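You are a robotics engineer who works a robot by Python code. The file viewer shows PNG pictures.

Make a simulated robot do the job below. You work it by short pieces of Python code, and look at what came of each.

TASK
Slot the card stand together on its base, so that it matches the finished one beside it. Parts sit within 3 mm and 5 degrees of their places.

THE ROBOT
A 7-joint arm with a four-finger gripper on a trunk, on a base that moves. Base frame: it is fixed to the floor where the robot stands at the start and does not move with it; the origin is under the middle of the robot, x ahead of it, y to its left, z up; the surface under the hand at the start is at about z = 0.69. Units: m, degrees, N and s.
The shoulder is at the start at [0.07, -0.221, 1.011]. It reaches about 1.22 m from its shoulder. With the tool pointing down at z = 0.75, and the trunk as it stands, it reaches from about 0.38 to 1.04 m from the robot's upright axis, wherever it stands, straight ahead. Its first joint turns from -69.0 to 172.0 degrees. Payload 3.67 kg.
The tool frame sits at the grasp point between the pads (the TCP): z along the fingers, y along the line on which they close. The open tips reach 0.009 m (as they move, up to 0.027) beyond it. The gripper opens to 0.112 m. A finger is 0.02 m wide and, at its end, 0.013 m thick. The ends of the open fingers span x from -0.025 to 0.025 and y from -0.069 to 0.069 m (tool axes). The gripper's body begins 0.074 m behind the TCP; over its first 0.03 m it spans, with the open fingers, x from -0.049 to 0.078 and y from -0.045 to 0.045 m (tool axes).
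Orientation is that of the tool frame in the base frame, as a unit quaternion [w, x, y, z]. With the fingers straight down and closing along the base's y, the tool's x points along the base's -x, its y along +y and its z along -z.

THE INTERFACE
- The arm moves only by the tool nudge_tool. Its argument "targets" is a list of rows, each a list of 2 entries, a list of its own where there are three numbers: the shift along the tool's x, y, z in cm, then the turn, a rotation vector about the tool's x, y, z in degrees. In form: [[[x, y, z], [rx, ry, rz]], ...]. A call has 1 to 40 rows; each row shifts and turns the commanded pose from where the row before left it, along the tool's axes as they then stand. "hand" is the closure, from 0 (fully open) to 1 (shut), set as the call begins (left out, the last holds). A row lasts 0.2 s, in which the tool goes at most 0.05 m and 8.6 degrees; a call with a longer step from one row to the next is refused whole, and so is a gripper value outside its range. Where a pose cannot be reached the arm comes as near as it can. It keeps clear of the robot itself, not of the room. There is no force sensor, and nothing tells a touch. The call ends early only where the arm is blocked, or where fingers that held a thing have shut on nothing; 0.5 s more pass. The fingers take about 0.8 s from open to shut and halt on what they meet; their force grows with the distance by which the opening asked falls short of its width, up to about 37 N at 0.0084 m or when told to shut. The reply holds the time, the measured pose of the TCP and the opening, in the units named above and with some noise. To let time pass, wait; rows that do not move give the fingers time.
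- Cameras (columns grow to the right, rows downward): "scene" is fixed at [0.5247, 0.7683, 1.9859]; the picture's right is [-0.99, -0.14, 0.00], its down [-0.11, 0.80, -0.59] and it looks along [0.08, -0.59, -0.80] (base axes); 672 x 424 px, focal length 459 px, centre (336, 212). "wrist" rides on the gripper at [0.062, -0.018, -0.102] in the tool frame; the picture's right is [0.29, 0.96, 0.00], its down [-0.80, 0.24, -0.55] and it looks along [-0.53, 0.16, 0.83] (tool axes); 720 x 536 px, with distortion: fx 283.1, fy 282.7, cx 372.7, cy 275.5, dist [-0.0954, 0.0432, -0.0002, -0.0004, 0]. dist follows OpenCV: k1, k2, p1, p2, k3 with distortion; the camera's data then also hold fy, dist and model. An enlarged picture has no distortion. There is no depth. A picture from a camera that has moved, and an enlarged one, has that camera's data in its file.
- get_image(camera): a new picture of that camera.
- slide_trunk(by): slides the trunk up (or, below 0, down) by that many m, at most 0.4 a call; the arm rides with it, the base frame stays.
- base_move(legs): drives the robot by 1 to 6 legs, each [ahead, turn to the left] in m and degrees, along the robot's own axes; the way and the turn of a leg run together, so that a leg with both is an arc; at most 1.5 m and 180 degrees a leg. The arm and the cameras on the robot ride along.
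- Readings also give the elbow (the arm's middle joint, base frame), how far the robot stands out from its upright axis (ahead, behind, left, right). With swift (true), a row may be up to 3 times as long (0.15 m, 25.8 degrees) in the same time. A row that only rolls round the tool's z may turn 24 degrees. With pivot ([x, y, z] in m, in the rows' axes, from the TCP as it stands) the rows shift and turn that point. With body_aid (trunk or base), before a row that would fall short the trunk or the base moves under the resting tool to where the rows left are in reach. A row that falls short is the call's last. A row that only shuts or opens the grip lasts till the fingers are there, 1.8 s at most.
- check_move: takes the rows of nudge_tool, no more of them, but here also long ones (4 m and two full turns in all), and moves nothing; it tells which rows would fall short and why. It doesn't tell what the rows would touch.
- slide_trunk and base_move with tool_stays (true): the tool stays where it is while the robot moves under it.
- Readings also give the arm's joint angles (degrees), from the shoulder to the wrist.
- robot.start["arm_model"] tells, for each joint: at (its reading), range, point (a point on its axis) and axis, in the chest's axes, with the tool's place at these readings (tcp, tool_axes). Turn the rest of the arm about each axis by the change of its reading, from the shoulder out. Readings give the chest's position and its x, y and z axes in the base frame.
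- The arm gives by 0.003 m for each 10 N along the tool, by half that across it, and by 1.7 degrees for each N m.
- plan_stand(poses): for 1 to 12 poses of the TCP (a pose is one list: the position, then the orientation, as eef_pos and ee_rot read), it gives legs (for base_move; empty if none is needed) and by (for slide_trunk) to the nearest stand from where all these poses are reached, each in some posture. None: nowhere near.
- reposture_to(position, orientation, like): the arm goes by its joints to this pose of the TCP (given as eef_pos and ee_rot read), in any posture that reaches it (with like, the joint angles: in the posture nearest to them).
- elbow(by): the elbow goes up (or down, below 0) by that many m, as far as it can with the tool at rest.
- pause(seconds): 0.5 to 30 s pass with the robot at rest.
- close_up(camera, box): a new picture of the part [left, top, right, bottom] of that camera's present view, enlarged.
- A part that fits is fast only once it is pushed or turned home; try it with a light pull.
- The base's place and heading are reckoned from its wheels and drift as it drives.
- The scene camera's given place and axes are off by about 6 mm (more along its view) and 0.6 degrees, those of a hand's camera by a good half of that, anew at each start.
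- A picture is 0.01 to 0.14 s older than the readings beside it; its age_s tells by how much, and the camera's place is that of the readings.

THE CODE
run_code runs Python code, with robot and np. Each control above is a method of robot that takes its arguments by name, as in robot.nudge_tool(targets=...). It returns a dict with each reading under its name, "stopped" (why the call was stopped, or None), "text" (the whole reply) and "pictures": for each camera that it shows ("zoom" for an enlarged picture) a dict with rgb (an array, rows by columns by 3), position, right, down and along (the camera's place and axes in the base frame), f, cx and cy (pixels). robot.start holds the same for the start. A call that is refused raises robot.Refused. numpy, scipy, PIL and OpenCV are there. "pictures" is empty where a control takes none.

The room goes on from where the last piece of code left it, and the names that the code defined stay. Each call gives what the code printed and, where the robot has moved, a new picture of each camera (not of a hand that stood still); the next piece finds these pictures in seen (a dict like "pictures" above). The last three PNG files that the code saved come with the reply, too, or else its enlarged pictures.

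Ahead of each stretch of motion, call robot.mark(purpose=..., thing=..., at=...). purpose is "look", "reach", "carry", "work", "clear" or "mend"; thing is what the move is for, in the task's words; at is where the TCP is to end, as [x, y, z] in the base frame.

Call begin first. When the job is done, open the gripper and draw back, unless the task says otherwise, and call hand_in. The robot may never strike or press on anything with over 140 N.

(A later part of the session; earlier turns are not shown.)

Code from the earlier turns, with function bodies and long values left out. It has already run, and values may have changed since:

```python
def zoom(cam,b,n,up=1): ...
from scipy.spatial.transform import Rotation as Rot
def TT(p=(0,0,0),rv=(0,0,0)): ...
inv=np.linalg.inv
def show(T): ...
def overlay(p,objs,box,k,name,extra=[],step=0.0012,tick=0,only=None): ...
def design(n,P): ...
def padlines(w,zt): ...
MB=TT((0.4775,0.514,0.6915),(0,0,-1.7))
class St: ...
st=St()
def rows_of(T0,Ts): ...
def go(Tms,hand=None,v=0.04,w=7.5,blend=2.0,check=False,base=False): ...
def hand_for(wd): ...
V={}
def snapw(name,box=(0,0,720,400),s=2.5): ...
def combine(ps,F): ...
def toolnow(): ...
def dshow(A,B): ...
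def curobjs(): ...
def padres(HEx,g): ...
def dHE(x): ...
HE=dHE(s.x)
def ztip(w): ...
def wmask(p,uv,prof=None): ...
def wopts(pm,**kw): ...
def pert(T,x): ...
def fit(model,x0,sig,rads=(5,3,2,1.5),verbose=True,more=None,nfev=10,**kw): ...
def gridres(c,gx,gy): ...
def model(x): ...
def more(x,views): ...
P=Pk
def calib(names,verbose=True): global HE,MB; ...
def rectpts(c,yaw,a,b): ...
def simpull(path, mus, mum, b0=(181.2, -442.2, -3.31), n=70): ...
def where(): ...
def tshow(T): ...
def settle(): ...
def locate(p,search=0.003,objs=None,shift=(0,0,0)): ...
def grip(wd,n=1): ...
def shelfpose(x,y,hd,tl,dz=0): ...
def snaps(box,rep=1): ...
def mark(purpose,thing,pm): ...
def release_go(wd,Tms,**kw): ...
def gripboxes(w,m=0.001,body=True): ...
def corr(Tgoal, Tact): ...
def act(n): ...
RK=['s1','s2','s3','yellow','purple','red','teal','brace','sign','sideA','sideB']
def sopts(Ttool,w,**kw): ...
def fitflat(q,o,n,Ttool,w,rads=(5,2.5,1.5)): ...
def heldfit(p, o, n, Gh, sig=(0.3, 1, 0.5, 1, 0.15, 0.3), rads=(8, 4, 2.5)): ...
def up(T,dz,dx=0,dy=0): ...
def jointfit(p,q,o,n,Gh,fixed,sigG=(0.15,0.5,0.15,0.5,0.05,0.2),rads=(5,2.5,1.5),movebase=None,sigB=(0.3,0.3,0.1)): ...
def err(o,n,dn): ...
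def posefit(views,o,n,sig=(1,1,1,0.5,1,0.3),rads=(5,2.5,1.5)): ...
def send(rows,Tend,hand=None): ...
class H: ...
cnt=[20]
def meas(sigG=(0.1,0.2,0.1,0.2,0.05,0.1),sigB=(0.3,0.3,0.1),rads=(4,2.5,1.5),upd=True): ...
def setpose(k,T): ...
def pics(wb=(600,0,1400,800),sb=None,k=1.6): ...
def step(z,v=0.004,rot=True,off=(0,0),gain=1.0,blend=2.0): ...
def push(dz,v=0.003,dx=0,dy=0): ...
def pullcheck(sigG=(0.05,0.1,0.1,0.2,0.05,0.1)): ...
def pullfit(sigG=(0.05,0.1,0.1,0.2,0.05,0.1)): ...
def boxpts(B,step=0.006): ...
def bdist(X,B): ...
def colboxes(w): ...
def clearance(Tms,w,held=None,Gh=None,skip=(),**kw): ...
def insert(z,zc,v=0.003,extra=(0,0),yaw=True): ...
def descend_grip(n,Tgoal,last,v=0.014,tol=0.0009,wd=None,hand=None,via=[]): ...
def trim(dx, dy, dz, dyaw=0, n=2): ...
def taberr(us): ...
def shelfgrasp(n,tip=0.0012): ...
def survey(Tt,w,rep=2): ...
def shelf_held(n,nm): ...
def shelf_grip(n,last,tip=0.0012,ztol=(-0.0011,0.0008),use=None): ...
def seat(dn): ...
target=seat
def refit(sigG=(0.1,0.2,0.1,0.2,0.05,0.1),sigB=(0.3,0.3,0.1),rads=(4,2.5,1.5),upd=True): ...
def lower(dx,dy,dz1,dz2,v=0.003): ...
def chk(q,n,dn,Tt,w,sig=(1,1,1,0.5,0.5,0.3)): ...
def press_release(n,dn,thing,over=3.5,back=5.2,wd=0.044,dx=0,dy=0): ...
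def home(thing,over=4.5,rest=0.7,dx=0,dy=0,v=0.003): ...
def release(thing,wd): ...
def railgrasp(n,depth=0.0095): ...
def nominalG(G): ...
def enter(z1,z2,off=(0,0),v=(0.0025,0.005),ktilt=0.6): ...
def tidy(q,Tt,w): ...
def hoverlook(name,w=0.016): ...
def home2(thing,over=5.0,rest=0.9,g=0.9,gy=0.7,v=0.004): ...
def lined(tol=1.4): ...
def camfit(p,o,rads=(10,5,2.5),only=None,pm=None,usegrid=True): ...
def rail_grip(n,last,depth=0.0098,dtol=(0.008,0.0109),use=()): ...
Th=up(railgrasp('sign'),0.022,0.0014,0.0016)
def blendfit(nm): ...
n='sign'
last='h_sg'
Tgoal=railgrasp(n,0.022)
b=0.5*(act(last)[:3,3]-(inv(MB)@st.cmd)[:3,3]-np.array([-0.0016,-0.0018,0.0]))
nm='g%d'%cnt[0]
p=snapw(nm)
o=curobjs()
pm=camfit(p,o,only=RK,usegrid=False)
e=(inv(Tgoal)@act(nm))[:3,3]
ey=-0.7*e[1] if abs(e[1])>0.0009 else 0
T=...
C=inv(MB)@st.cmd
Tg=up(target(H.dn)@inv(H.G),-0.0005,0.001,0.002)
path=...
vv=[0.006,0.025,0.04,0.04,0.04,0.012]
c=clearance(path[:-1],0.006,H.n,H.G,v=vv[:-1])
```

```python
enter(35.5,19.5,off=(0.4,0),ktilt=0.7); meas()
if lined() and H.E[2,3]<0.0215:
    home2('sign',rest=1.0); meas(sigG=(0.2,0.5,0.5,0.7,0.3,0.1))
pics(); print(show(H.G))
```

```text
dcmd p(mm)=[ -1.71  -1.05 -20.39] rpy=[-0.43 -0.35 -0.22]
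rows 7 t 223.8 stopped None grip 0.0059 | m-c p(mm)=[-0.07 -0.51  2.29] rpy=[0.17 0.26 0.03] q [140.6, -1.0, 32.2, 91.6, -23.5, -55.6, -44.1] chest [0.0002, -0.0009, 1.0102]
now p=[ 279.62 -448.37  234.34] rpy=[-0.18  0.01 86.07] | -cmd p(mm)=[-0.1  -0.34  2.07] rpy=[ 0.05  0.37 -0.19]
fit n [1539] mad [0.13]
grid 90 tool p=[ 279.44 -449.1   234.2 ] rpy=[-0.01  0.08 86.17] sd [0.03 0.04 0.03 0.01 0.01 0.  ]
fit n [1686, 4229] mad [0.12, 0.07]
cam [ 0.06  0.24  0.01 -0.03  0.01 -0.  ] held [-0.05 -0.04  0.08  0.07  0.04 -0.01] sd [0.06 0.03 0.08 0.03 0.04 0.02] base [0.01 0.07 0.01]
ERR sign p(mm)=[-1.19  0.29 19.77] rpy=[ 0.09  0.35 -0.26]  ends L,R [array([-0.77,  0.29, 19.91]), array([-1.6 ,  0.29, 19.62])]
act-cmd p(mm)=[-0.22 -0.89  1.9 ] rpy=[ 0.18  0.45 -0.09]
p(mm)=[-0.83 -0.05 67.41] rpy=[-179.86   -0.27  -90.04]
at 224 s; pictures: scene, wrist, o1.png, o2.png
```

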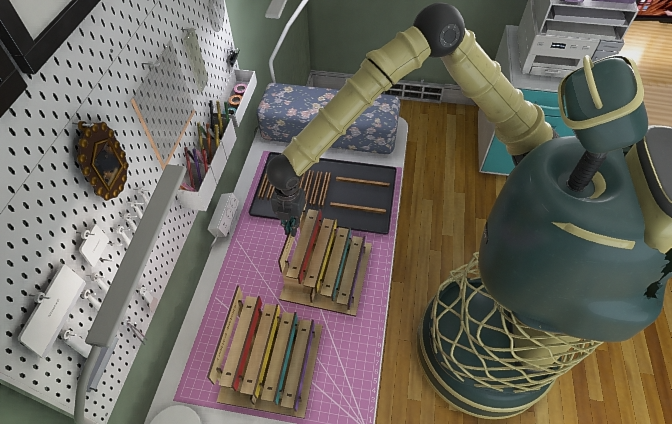

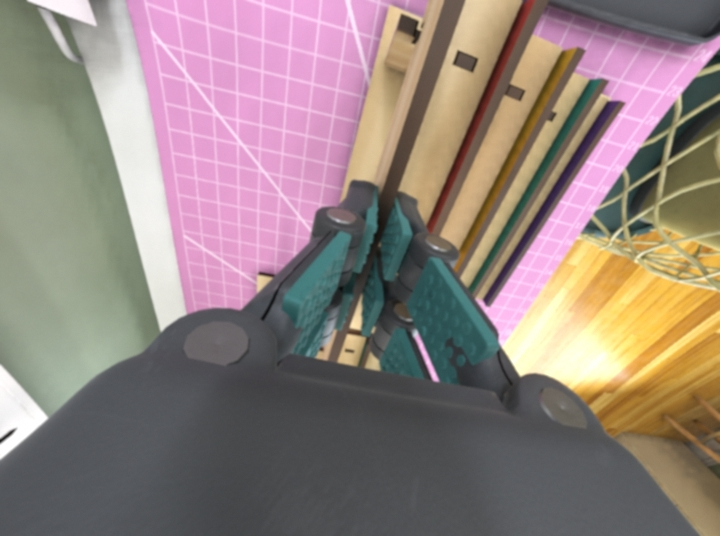

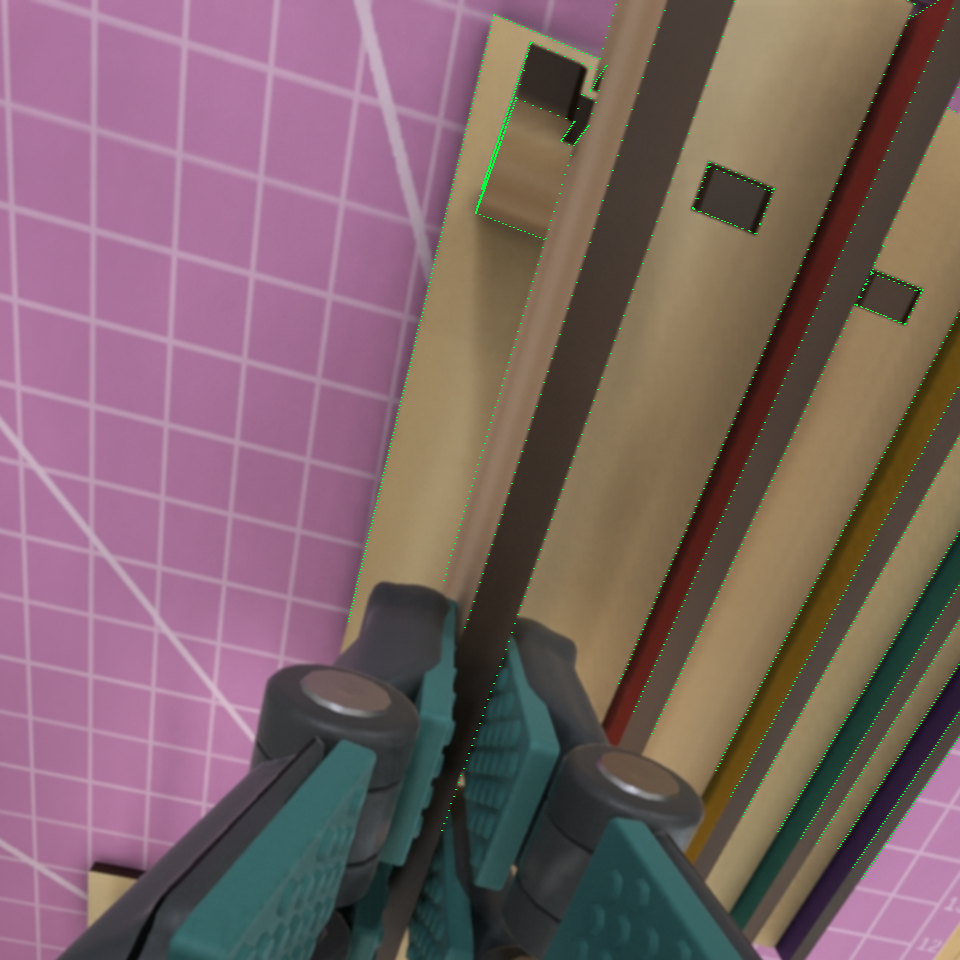

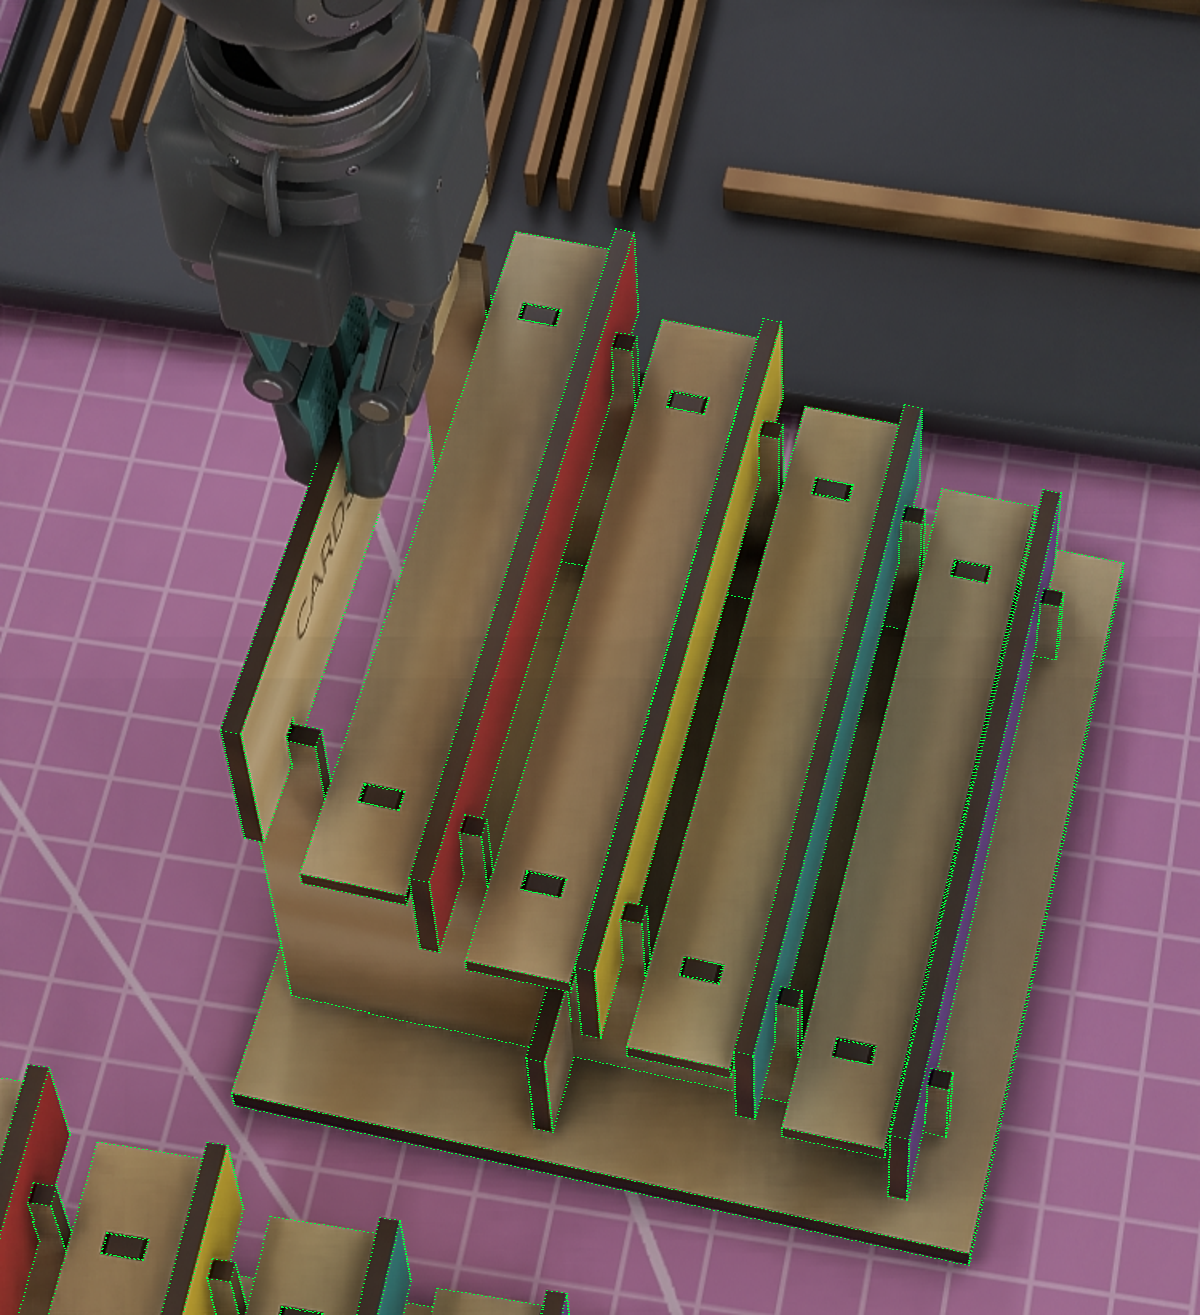

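```python
home2('sign',over=4.5,rest=0.6,g=0.9,gy=0.9); meas(sigG=(0.2,0.5,0.5,0.7,0.3,0.1)); pics(); print(show(H.G))
```

```text
rows 11 t 226.2 stopped None grip 0.0059 | m-c p(mm)=[-1.2  -0.54  3.65] rpy=[0.   0.11 0.03] q [139.7, -1.4, 31.6, 92.4, -24.1, -53.6, -44.0] chest [0.0, -0.0008, 1.01]
now p=[ 278.61 -450.99  214.21] rpy=[-0.23 -0.3  86.47] | -cmd p(mm)=[-2.23 -2.57  2.3 ] rpy=[-0.01  0.07 -0.02]
fit n [1437] mad [0.13]
grid 80 tool p=[ 279.89 -449.78  213.95] rpy=[-0.32 -0.17 86.5 ] sd [0.03 0.07 0.03 0.01 0.01 0.01]
fit n [1555, 4110] mad [0.13, 0.08]
cam [-0.45 -0.64  0.24  0.09 -0.04 -0.02] held [-0.04 -0.04 -0.23  0.04 -0.11  0.01] sd [0.14 0.04 0.16 0.04 0.1  0.02] base [-0.44 -0.31  0.02]
ERR sign p(mm)=[-0.25 -0.89  0.09] rpy=[0.03 0.01 0.01]  ends L,R [array([-0.27, -0.89,  0.14]), array([-0.23, -0.89,  0.04])]
act-cmd p(mm)=[-1.22 -1.9   2.36] rpy=[-0.    0.16 -0.02]
p(mm)=[-0.87 -0.09 67.18] rpy=[-179.76   -0.23  -90.03]
at 226 s; pictures: scene, wrist, o1.png, o2.png
```

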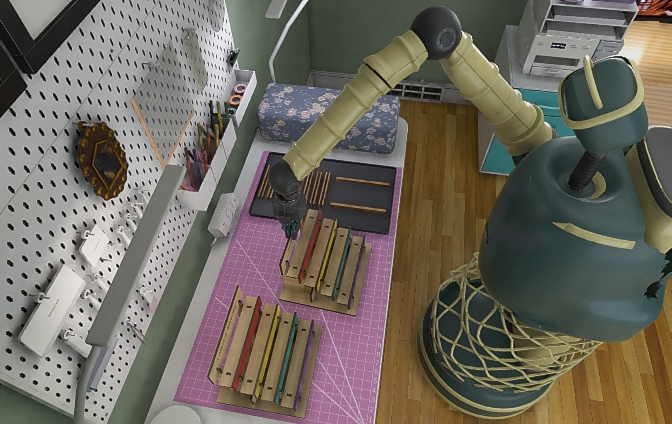

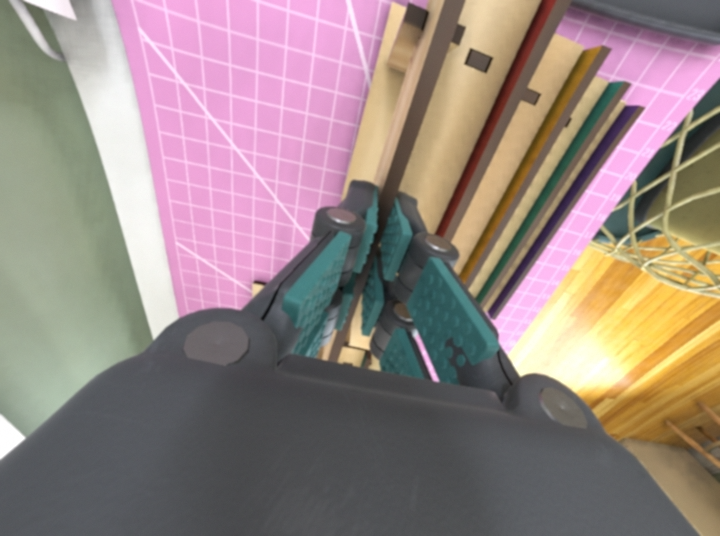

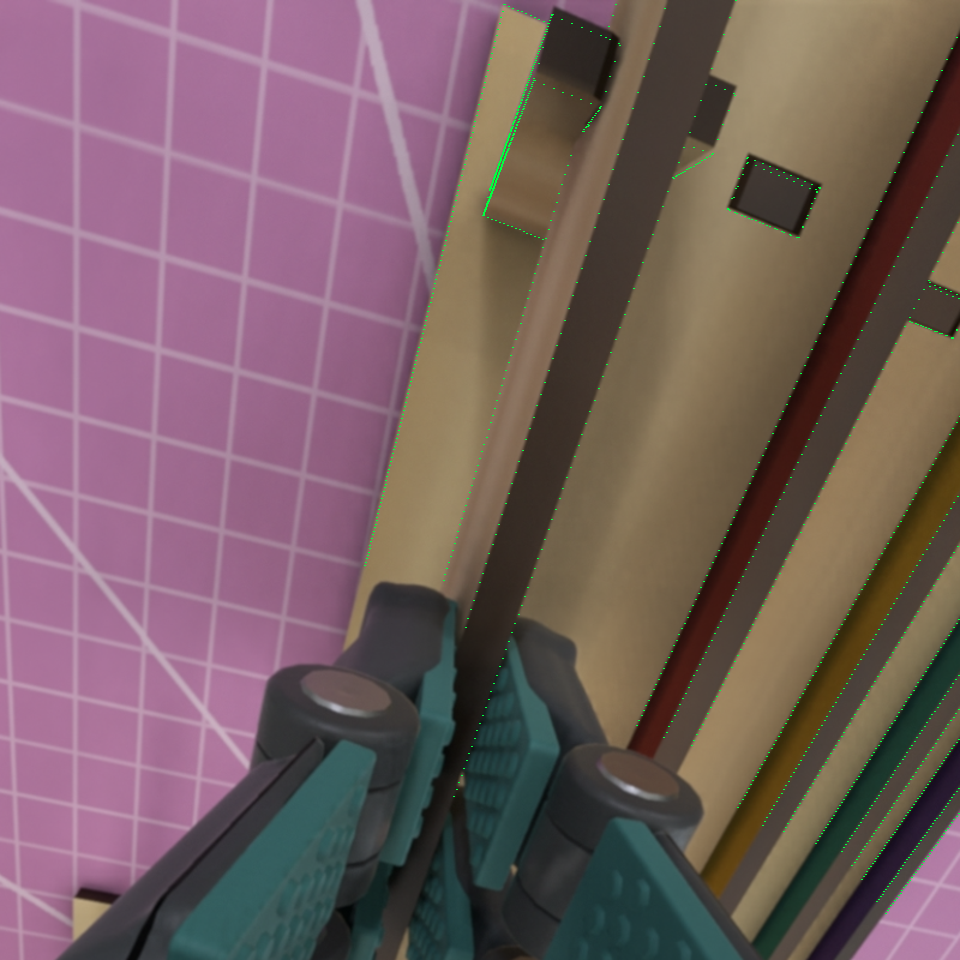

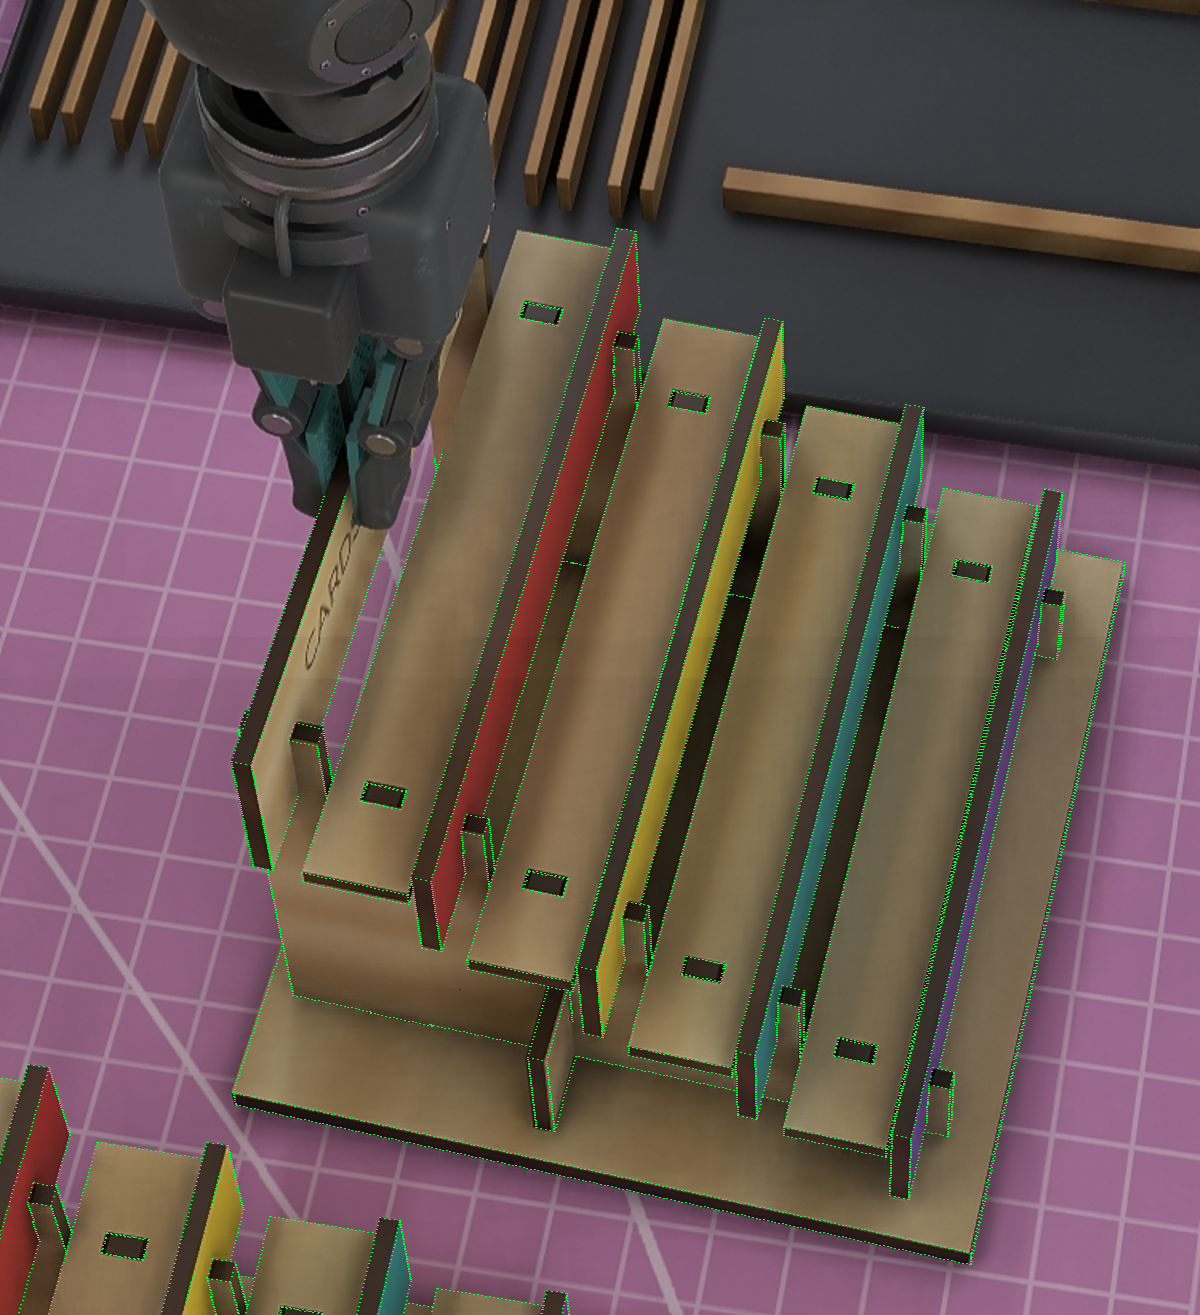

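```python
C=inv(MB)@st.cmd
Tend=up(C,0.125,-0.12,-0.085)
setpose(H.n,target(H.dn)); H.placed.append(H.n); H.fixed.append(H.n); H.dns[H.n]=H.dn
mark('clear','sign',Tend[:3,3]); grip(0.02,1)
path=[up(C,0.055), up(C,0.10,-0.05,-0.035), Tend]; vv=[0.022,0.04,0.04]
c=min(clearance(path,0.11,v=vv,skip=('sign',)),clearance(path,0.06,v=vv,skip=('sign',))); clearance(path,0.11,v=vv); go(path,v=vv,check=True); assert c>0.010
go(path,v=vv,hand=0.0); Tt=settle()
q=survey(Tt,0.11); tidy(q,Tt,0.11)
overlay(q,curobjs(),None,1.6,'o2.png',extra=sopts(Tt,0.11)['extra'])
zoom('scene',(190,185,400,424),'z1',2)
```

```text
rows 1 t 226.8 stopped None grip 0.0199 | m-c p(mm)=[-2.7  -0.34  3.85] rpy=[ 0.    0.11 -0.04] q [139.6, -1.5, 31.6, 92.3, -24.1, -53.6, -43.9] chest [0.0001, -0.0009, 1.0101]
rows 9 clear: []
rows 9 clear: []
rows 9 clear: []
9 every row is in reach
rows 9 t 229.0 stopped None grip 0.1119 | m-c p(mm)=[-3.21 -2.19  2.78] rpy=[ 0.16 -0.06  0.04] q [157.9, 9.4, 32.7, 109.4, -23.4, -58.1, -43.5] chest [-0.0008, 0.0007, 1.0084]
now p=[ 157.51 -535.61  338.76] rpy=[-0.09 -0.41 86.45] | -cmd p(mm)=[-3.31 -2.16  1.86] rpy=[ 0.13 -0.04 -0.04]
fit n [394] mad [0.06]
base [ 181.47 -442.44    9.      0.      0.     -3.52]
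fit n [311] mad [0.09]
sideA d [-0.46  0.   -0.    0.   -0.   -0.02] sd [0.04 0.06 0.03 0.04 0.02 0.03]
ERR sideA p(mm)=[-0.1   0.05 -0.  ] rpy=[ 0.   -0.   -0.15]
  tab y [0.24, 0.12, -0.01, -0.14]
fit n [194] mad [0.12]
sideB d [-0.42 -0.08  0.   -0.02  0.   -0.04] sd [0.05 0.18 0.03 0.11 0.02 0.07]
ERR sideB p(mm)=[-0.08  0.17  0.  ] rpy=[-0.02  0.   -0.14]
  tab y [0.36, 0.26, 0.16, 0.05]
fit n [214] mad [0.04]
s3 d [ 0.01 -0.25 -0.    0.   -0.    0.19] sd [0.04 0.05 0.02 0.02 0.02 0.04]
  vs seat p(mm)=[ 0.03 -0.25 -0.  ] rpy=[ 0.   -0.    0.19]
ERR s3 p(mm)=[-0.06  0.06 -0.  ] rpy=[ 0.  -0.   0.2]
fit n [224] mad [0.03]
s2 d [-0.26  0.23  0.   -0.    0.    0.03] sd [0.04 0.04 0.02 0.02 0.02 0.03]
  vs seat p(mm)=[-0.27  0.22  0.  ] rpy=[-0.   -0.    0.03]
ERR s2 p(mm)=[-0.36  0.4   0.  ] rpy=[-0.   -0.    0.04]
fit n [226] mad [0.03]
s1 d [ 0.11 -0.18 -0.    0.   -0.   -0.01] sd [0.04 0.04 0.02 0.02 0.02 0.03]
  vs seat p(mm)=[ 0.12 -0.17 -0.  ] rpy=[ 0.   -0.   -0.01]
ERR s1 p(mm)=[ 0.02 -0.1  -0.  ] rpy=[ 0. -0.  0.]
fit n [222] mad [0.04]
s4 d [ 0.04 -0.14 -0.    0.   -0.    0.01] sd [0.05 0.04 0.02 0.02 0.02 0.03]
  vs seat p(mm)=[ 0.05 -0.13 -0.  ] rpy=[0.   0.   0.01]
ERR s4 p(mm)=[-0.04 -0.18 -0.  ] rpy=[0.   0.   0.02]
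fit n [347] mad [0.03]
purple d [-0.04  0.18 -0.    0.    0.06  0.06] sd [0.03 0.13 0.02 0.02 0.07 0.02]
  vs seat p(mm)=[-0.05  0.17 -0.  ] rpy=[-0.    0.06  0.06]
ERR purple p(mm)=[-0.14  0.52 -0.  ] rpy=[-0.    0.06  0.07]
fit n [520] mad [0.03]
teal d [0.28 0.01 0.   0.   0.09 0.02] sd [0.03 0.13 0.02 0.02 0.06 0.01]
  vs seat p(mm)=[0.28 0.03 0.  ] rpy=[-0.01  0.09  0.02]
ERR teal p(mm)=[0.18 0.27 0.  ] rpy=[-0.01  0.09  0.03]
fit n [529] mad [0.12]
yellow d [-0.27  0.16 -0.    0.    0.32  0.  ] sd [0.03 0.1  0.02 0.02 0.07 0.01]
  vs seat p(mm)=[-0.28  0.14 -0.  ] rpy=[-0.02  0.32  0.  ]
ERR yellow p(mm)=[-0.37  0.26 -0.  ] rpy=[-0.02  0.32  0.01]
fit n [530] mad [0.02]
red d [ 0.12 -0.02  0.   -0.    0.08  0.06] sd [0.04 0.08 0.02 0.02 0.06 0.01]
  vs seat p(mm)=[ 0.12 -0.01  0.  ] rpy=[-0.    0.08  0.06]
ERR red p(mm)=[ 0.03 -0.01  0.  ] rpy=[-0.    0.08  0.07]
fit n [530] mad [0.03]
sign d [-0.16 -0.34  0.    0.    0.02 -0.04] sd [0.04 0.08 0.02 0.02 0.05 0.01]
  vs seat p(mm)=[-0.14 -0.35  0.  ] rpy=[-0.    0.02 -0.04]
ERR sign p(mm)=[-0.23 -0.47  0.  ] rpy=[-0.    0.02 -0.03]
z1 {'f': 814.7, 'cx': 408.7, 'cy': 47.9, 'rgb': (424, 672, 3)}
at 229 s; pictures: scene, wrist, o2.png, z1.png
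```

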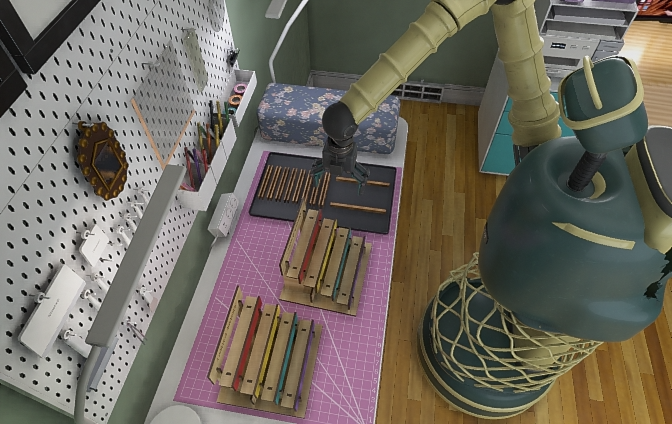

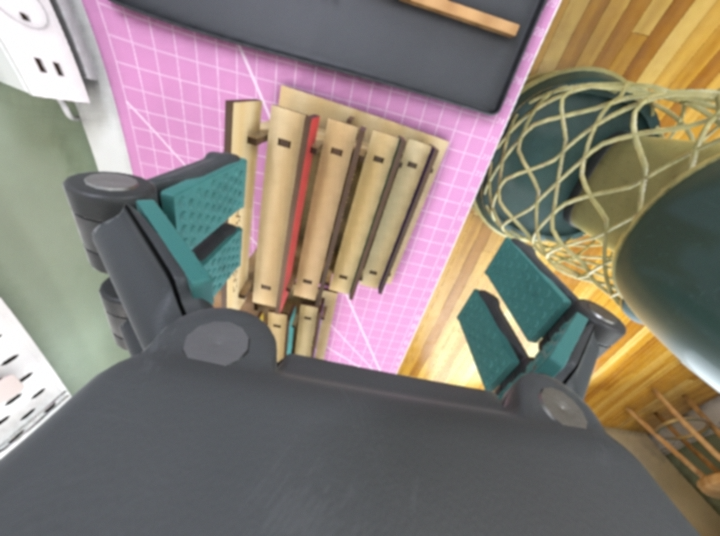

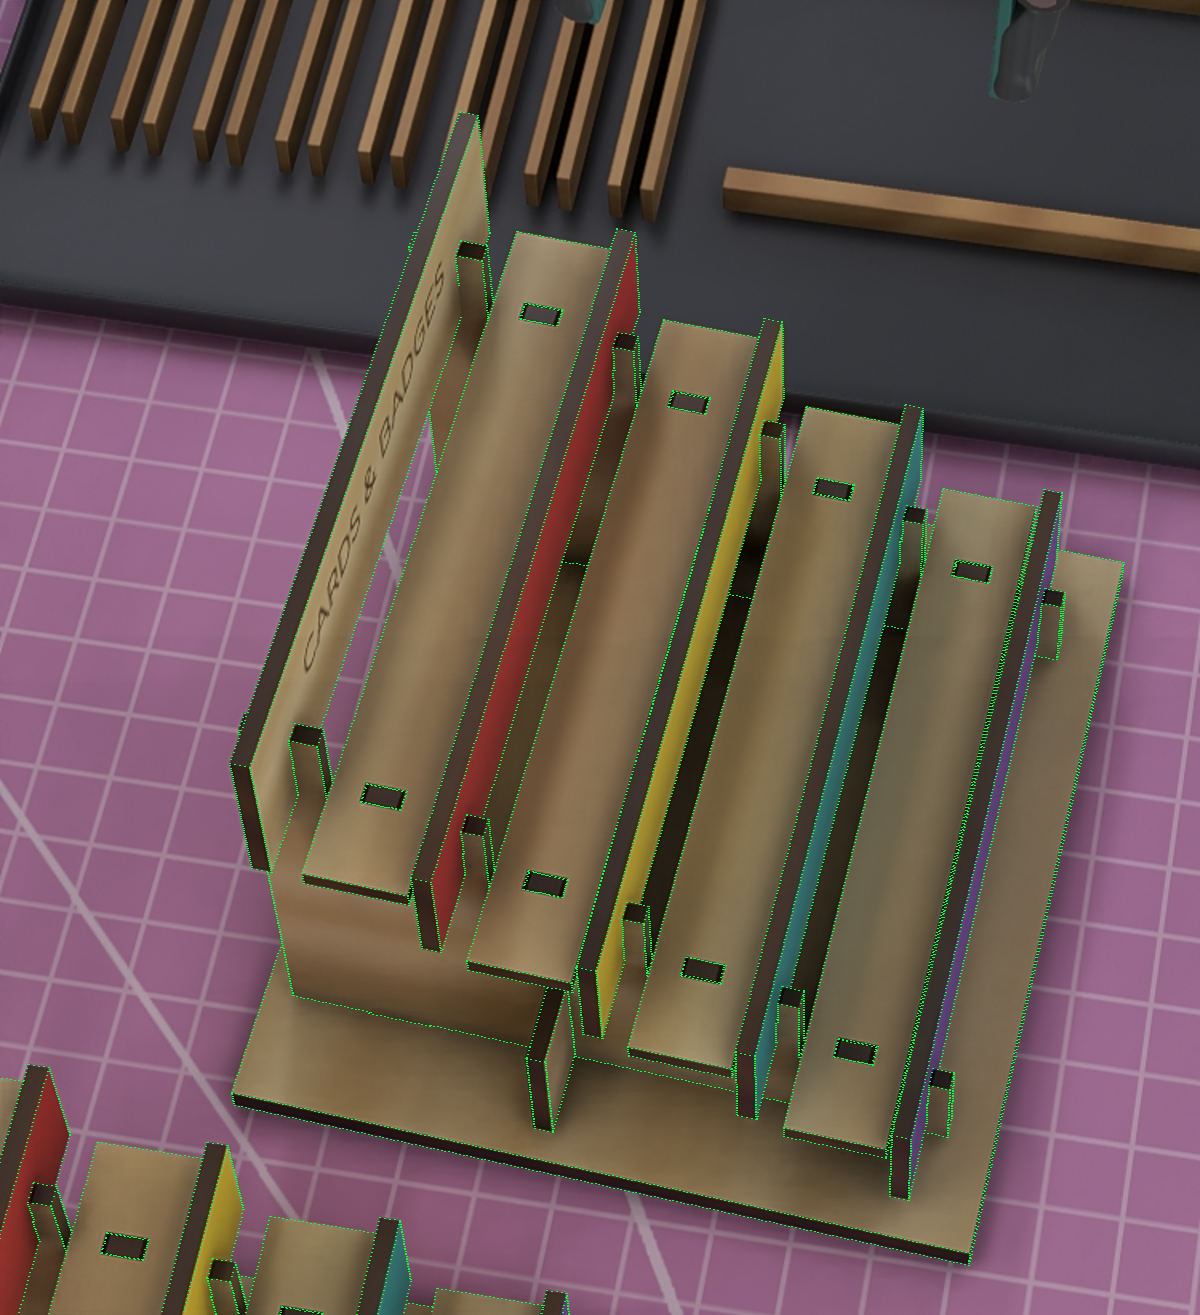

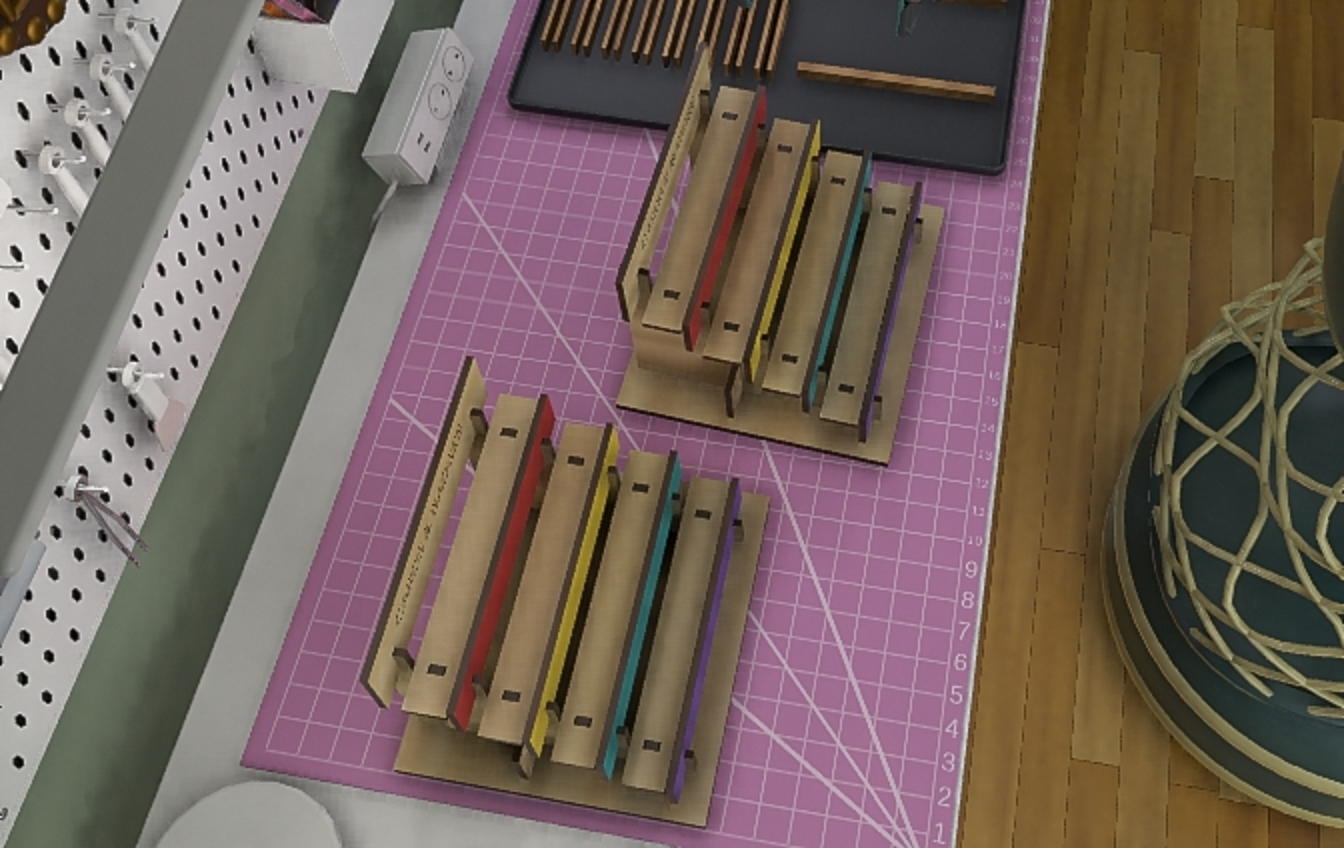

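```python
p=snapw('final',box=(180,40,520,360),s=4); o=curobjs(); pm=camfit(p,o,only=['base'])
allp={'brace':'brace','sideA':'sideL','sideB':'sideR',**H.dns}
out=[]
for n,dn in allp.items():
    T=posefit([(q,sopts(Tt,0.11,trim=0.0015)),(pm,wopts(pm,sep=5))],o,n,sig=(2,2,2,1,1,1))
    E=inv(o['base'][1]@design(dn,P)[1])@T
    out.append((dn,n,(E[:3,3]*1000).round(2),round(np.linalg.norm(E[:3,3])*1000,2),round(np.degrees(Rot.from_matrix(E[:3,:3]).magnitude()),2)))
for r in out: print(r)
overlay(pm,o,None,1,'o1.png',extra=wopts(pm)['extra'])
```

```text
fit n [196] mad [0.03]
grid 75 tool p=[ 157.73 -535.41  338.08] rpy=[-0.08 -0.4  86.49] sd [0.25 0.14 0.09 0.02 0.03 0.01]
fit n [119, 56] mad [0.06, 0.1]
brace d [ 0.04  0.22  0.3  -0.02 -0.03 -0.08] sd [0.05 0.12 0.28 0.14 0.08 0.02]
fit n [327, 60] mad [0.08, 0.16]
sideA d [ 0.02  0.   -0.    0.   -0.01 -0.01] sd [0.04 0.06 0.07 0.04 0.03 0.03]
fit n [194, 184] mad [0.11, 0.12]
sideB d [ 0.02 -0.06 -0.11  0.    0.01 -0.05] sd [0.06 0.06 0.08 0.03 0.03 0.02]
fit n [214, 194] mad [0.04, 0.04]
s3 d [-0.03  0.01  0.02 -0.01  0.03  0.  ] sd [0.04 0.04 0.07 0.05 0.42 0.02]
fit n [226, 195] mad [0.04, 0.03]
s2 d [-0.01  0.03  0.08 -0.01 -0.22 -0.01] sd [0.04 0.03 0.06 0.04 0.39 0.02]
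fit n [379, 121] mad [0.06, 0.07]
s1 d [-0.04  0.07  0.11  0.03  0.63 -0.02] sd [0.04 0.04 0.07 0.04 0.34 0.02]
fit n [214, 89] mad [0.06, 0.07]
s4 d [-0.11  0.13  0.18  0.04  0.14 -0.  ] sd [0.04 0.04 0.08 0.05 0.43 0.03]
fit n [351, 349] mad [0.03, 0.04]
purple d [ 0.01  0.12 -0.3  -0.07  0.02  0.01] sd [0.03 0.05 0.13 0.07 0.06 0.01]
fit n [520, 240] mad [0.03, 0.07]
teal d [ 0.03  0.05 -0.44  0.02  0.04  0.01] sd [0.03 0.05 0.16 0.1  0.06 0.01]
fit n [529, 195] mad [0.11, 0.06]
yellow d [ 0.01  0.16  0.15  0.09 -0.07  0.01] sd [0.03 0.08 0.17 0.1  0.05 0.01]
fit n [530, 309] mad [0.03, 0.08]
red d [-0.01  0.06  0.03  0.02 -0.03  0.01] sd [0.03 0.04 0.13 0.06 0.04 0.01]
fit n [530, 206] mad [0.04, 0.14]
sign d [ 0.01  0.08 -0.07  0.07 -0.01  0.01] sd [0.03 0.03 0.1  0.04 0.02 0.01]
('brace', 'brace', array([0.03, 0.06, 0.3 ]), np.float64(0.3), np.float64(0.07))
('sideL', 'sideA', array([-0.08,  0.06, -0.  ]), np.float64(0.1), np.float64(0.16))
('sideR', 'sideB', array([-0.05,  0.12, -0.11]), np.float64(0.17), np.float64(0.19))
('shelf0', 's3', array([-0.1 ,  0.06,  0.02]), np.float64(0.12), np.float64(0.2))
('shelf1', 's2', array([-0.37,  0.44,  0.08]), np.float64(0.58), np.float64(0.23))
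('shelf2', 's1', array([-0.02, -0.03,  0.11]), np.float64(0.12), np.float64(0.63))
('shelf3', 's4', array([-0.16, -0.06,  0.18]), np.float64(0.25), np.float64(0.15))
('rail0', 'purple', array([-0.13,  0.64, -0.3 ]), np.float64(0.72), np.float64(0.14))
('rail1', 'teal', array([ 0.21,  0.32, -0.44]), np.float64(0.58), np.float64(0.14))
('rail2', 'yellow', array([-0.37,  0.42,  0.15]), np.float64(0.58), np.float64(0.27))
('rail3', 'red', array([0.02, 0.05, 0.03]), np.float64(0.06), np.float64(0.09))
('sign', 'sign', array([-0.23, -0.39, -0.07]), np.float64(0.46), np.float64(0.08))
at 229 s; pictures: o1.png
```

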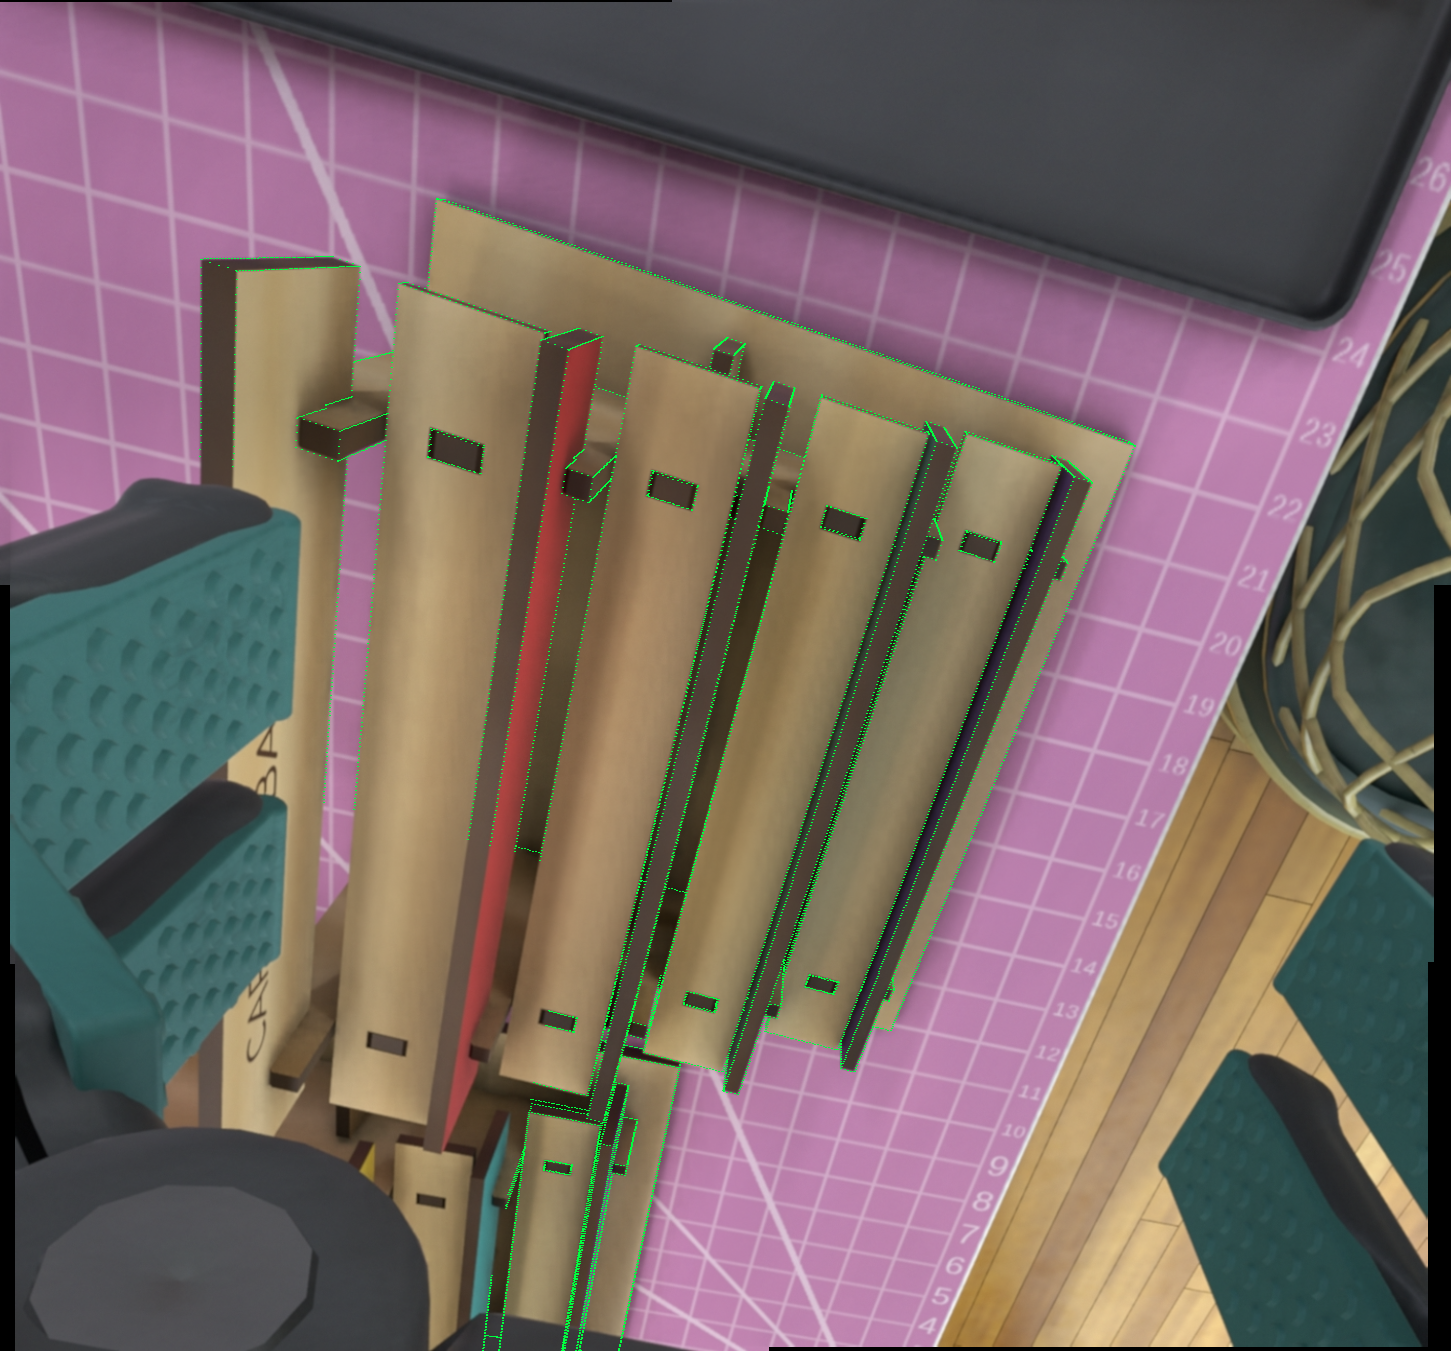

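Request:
hand_in()

```text
Handed in.
```

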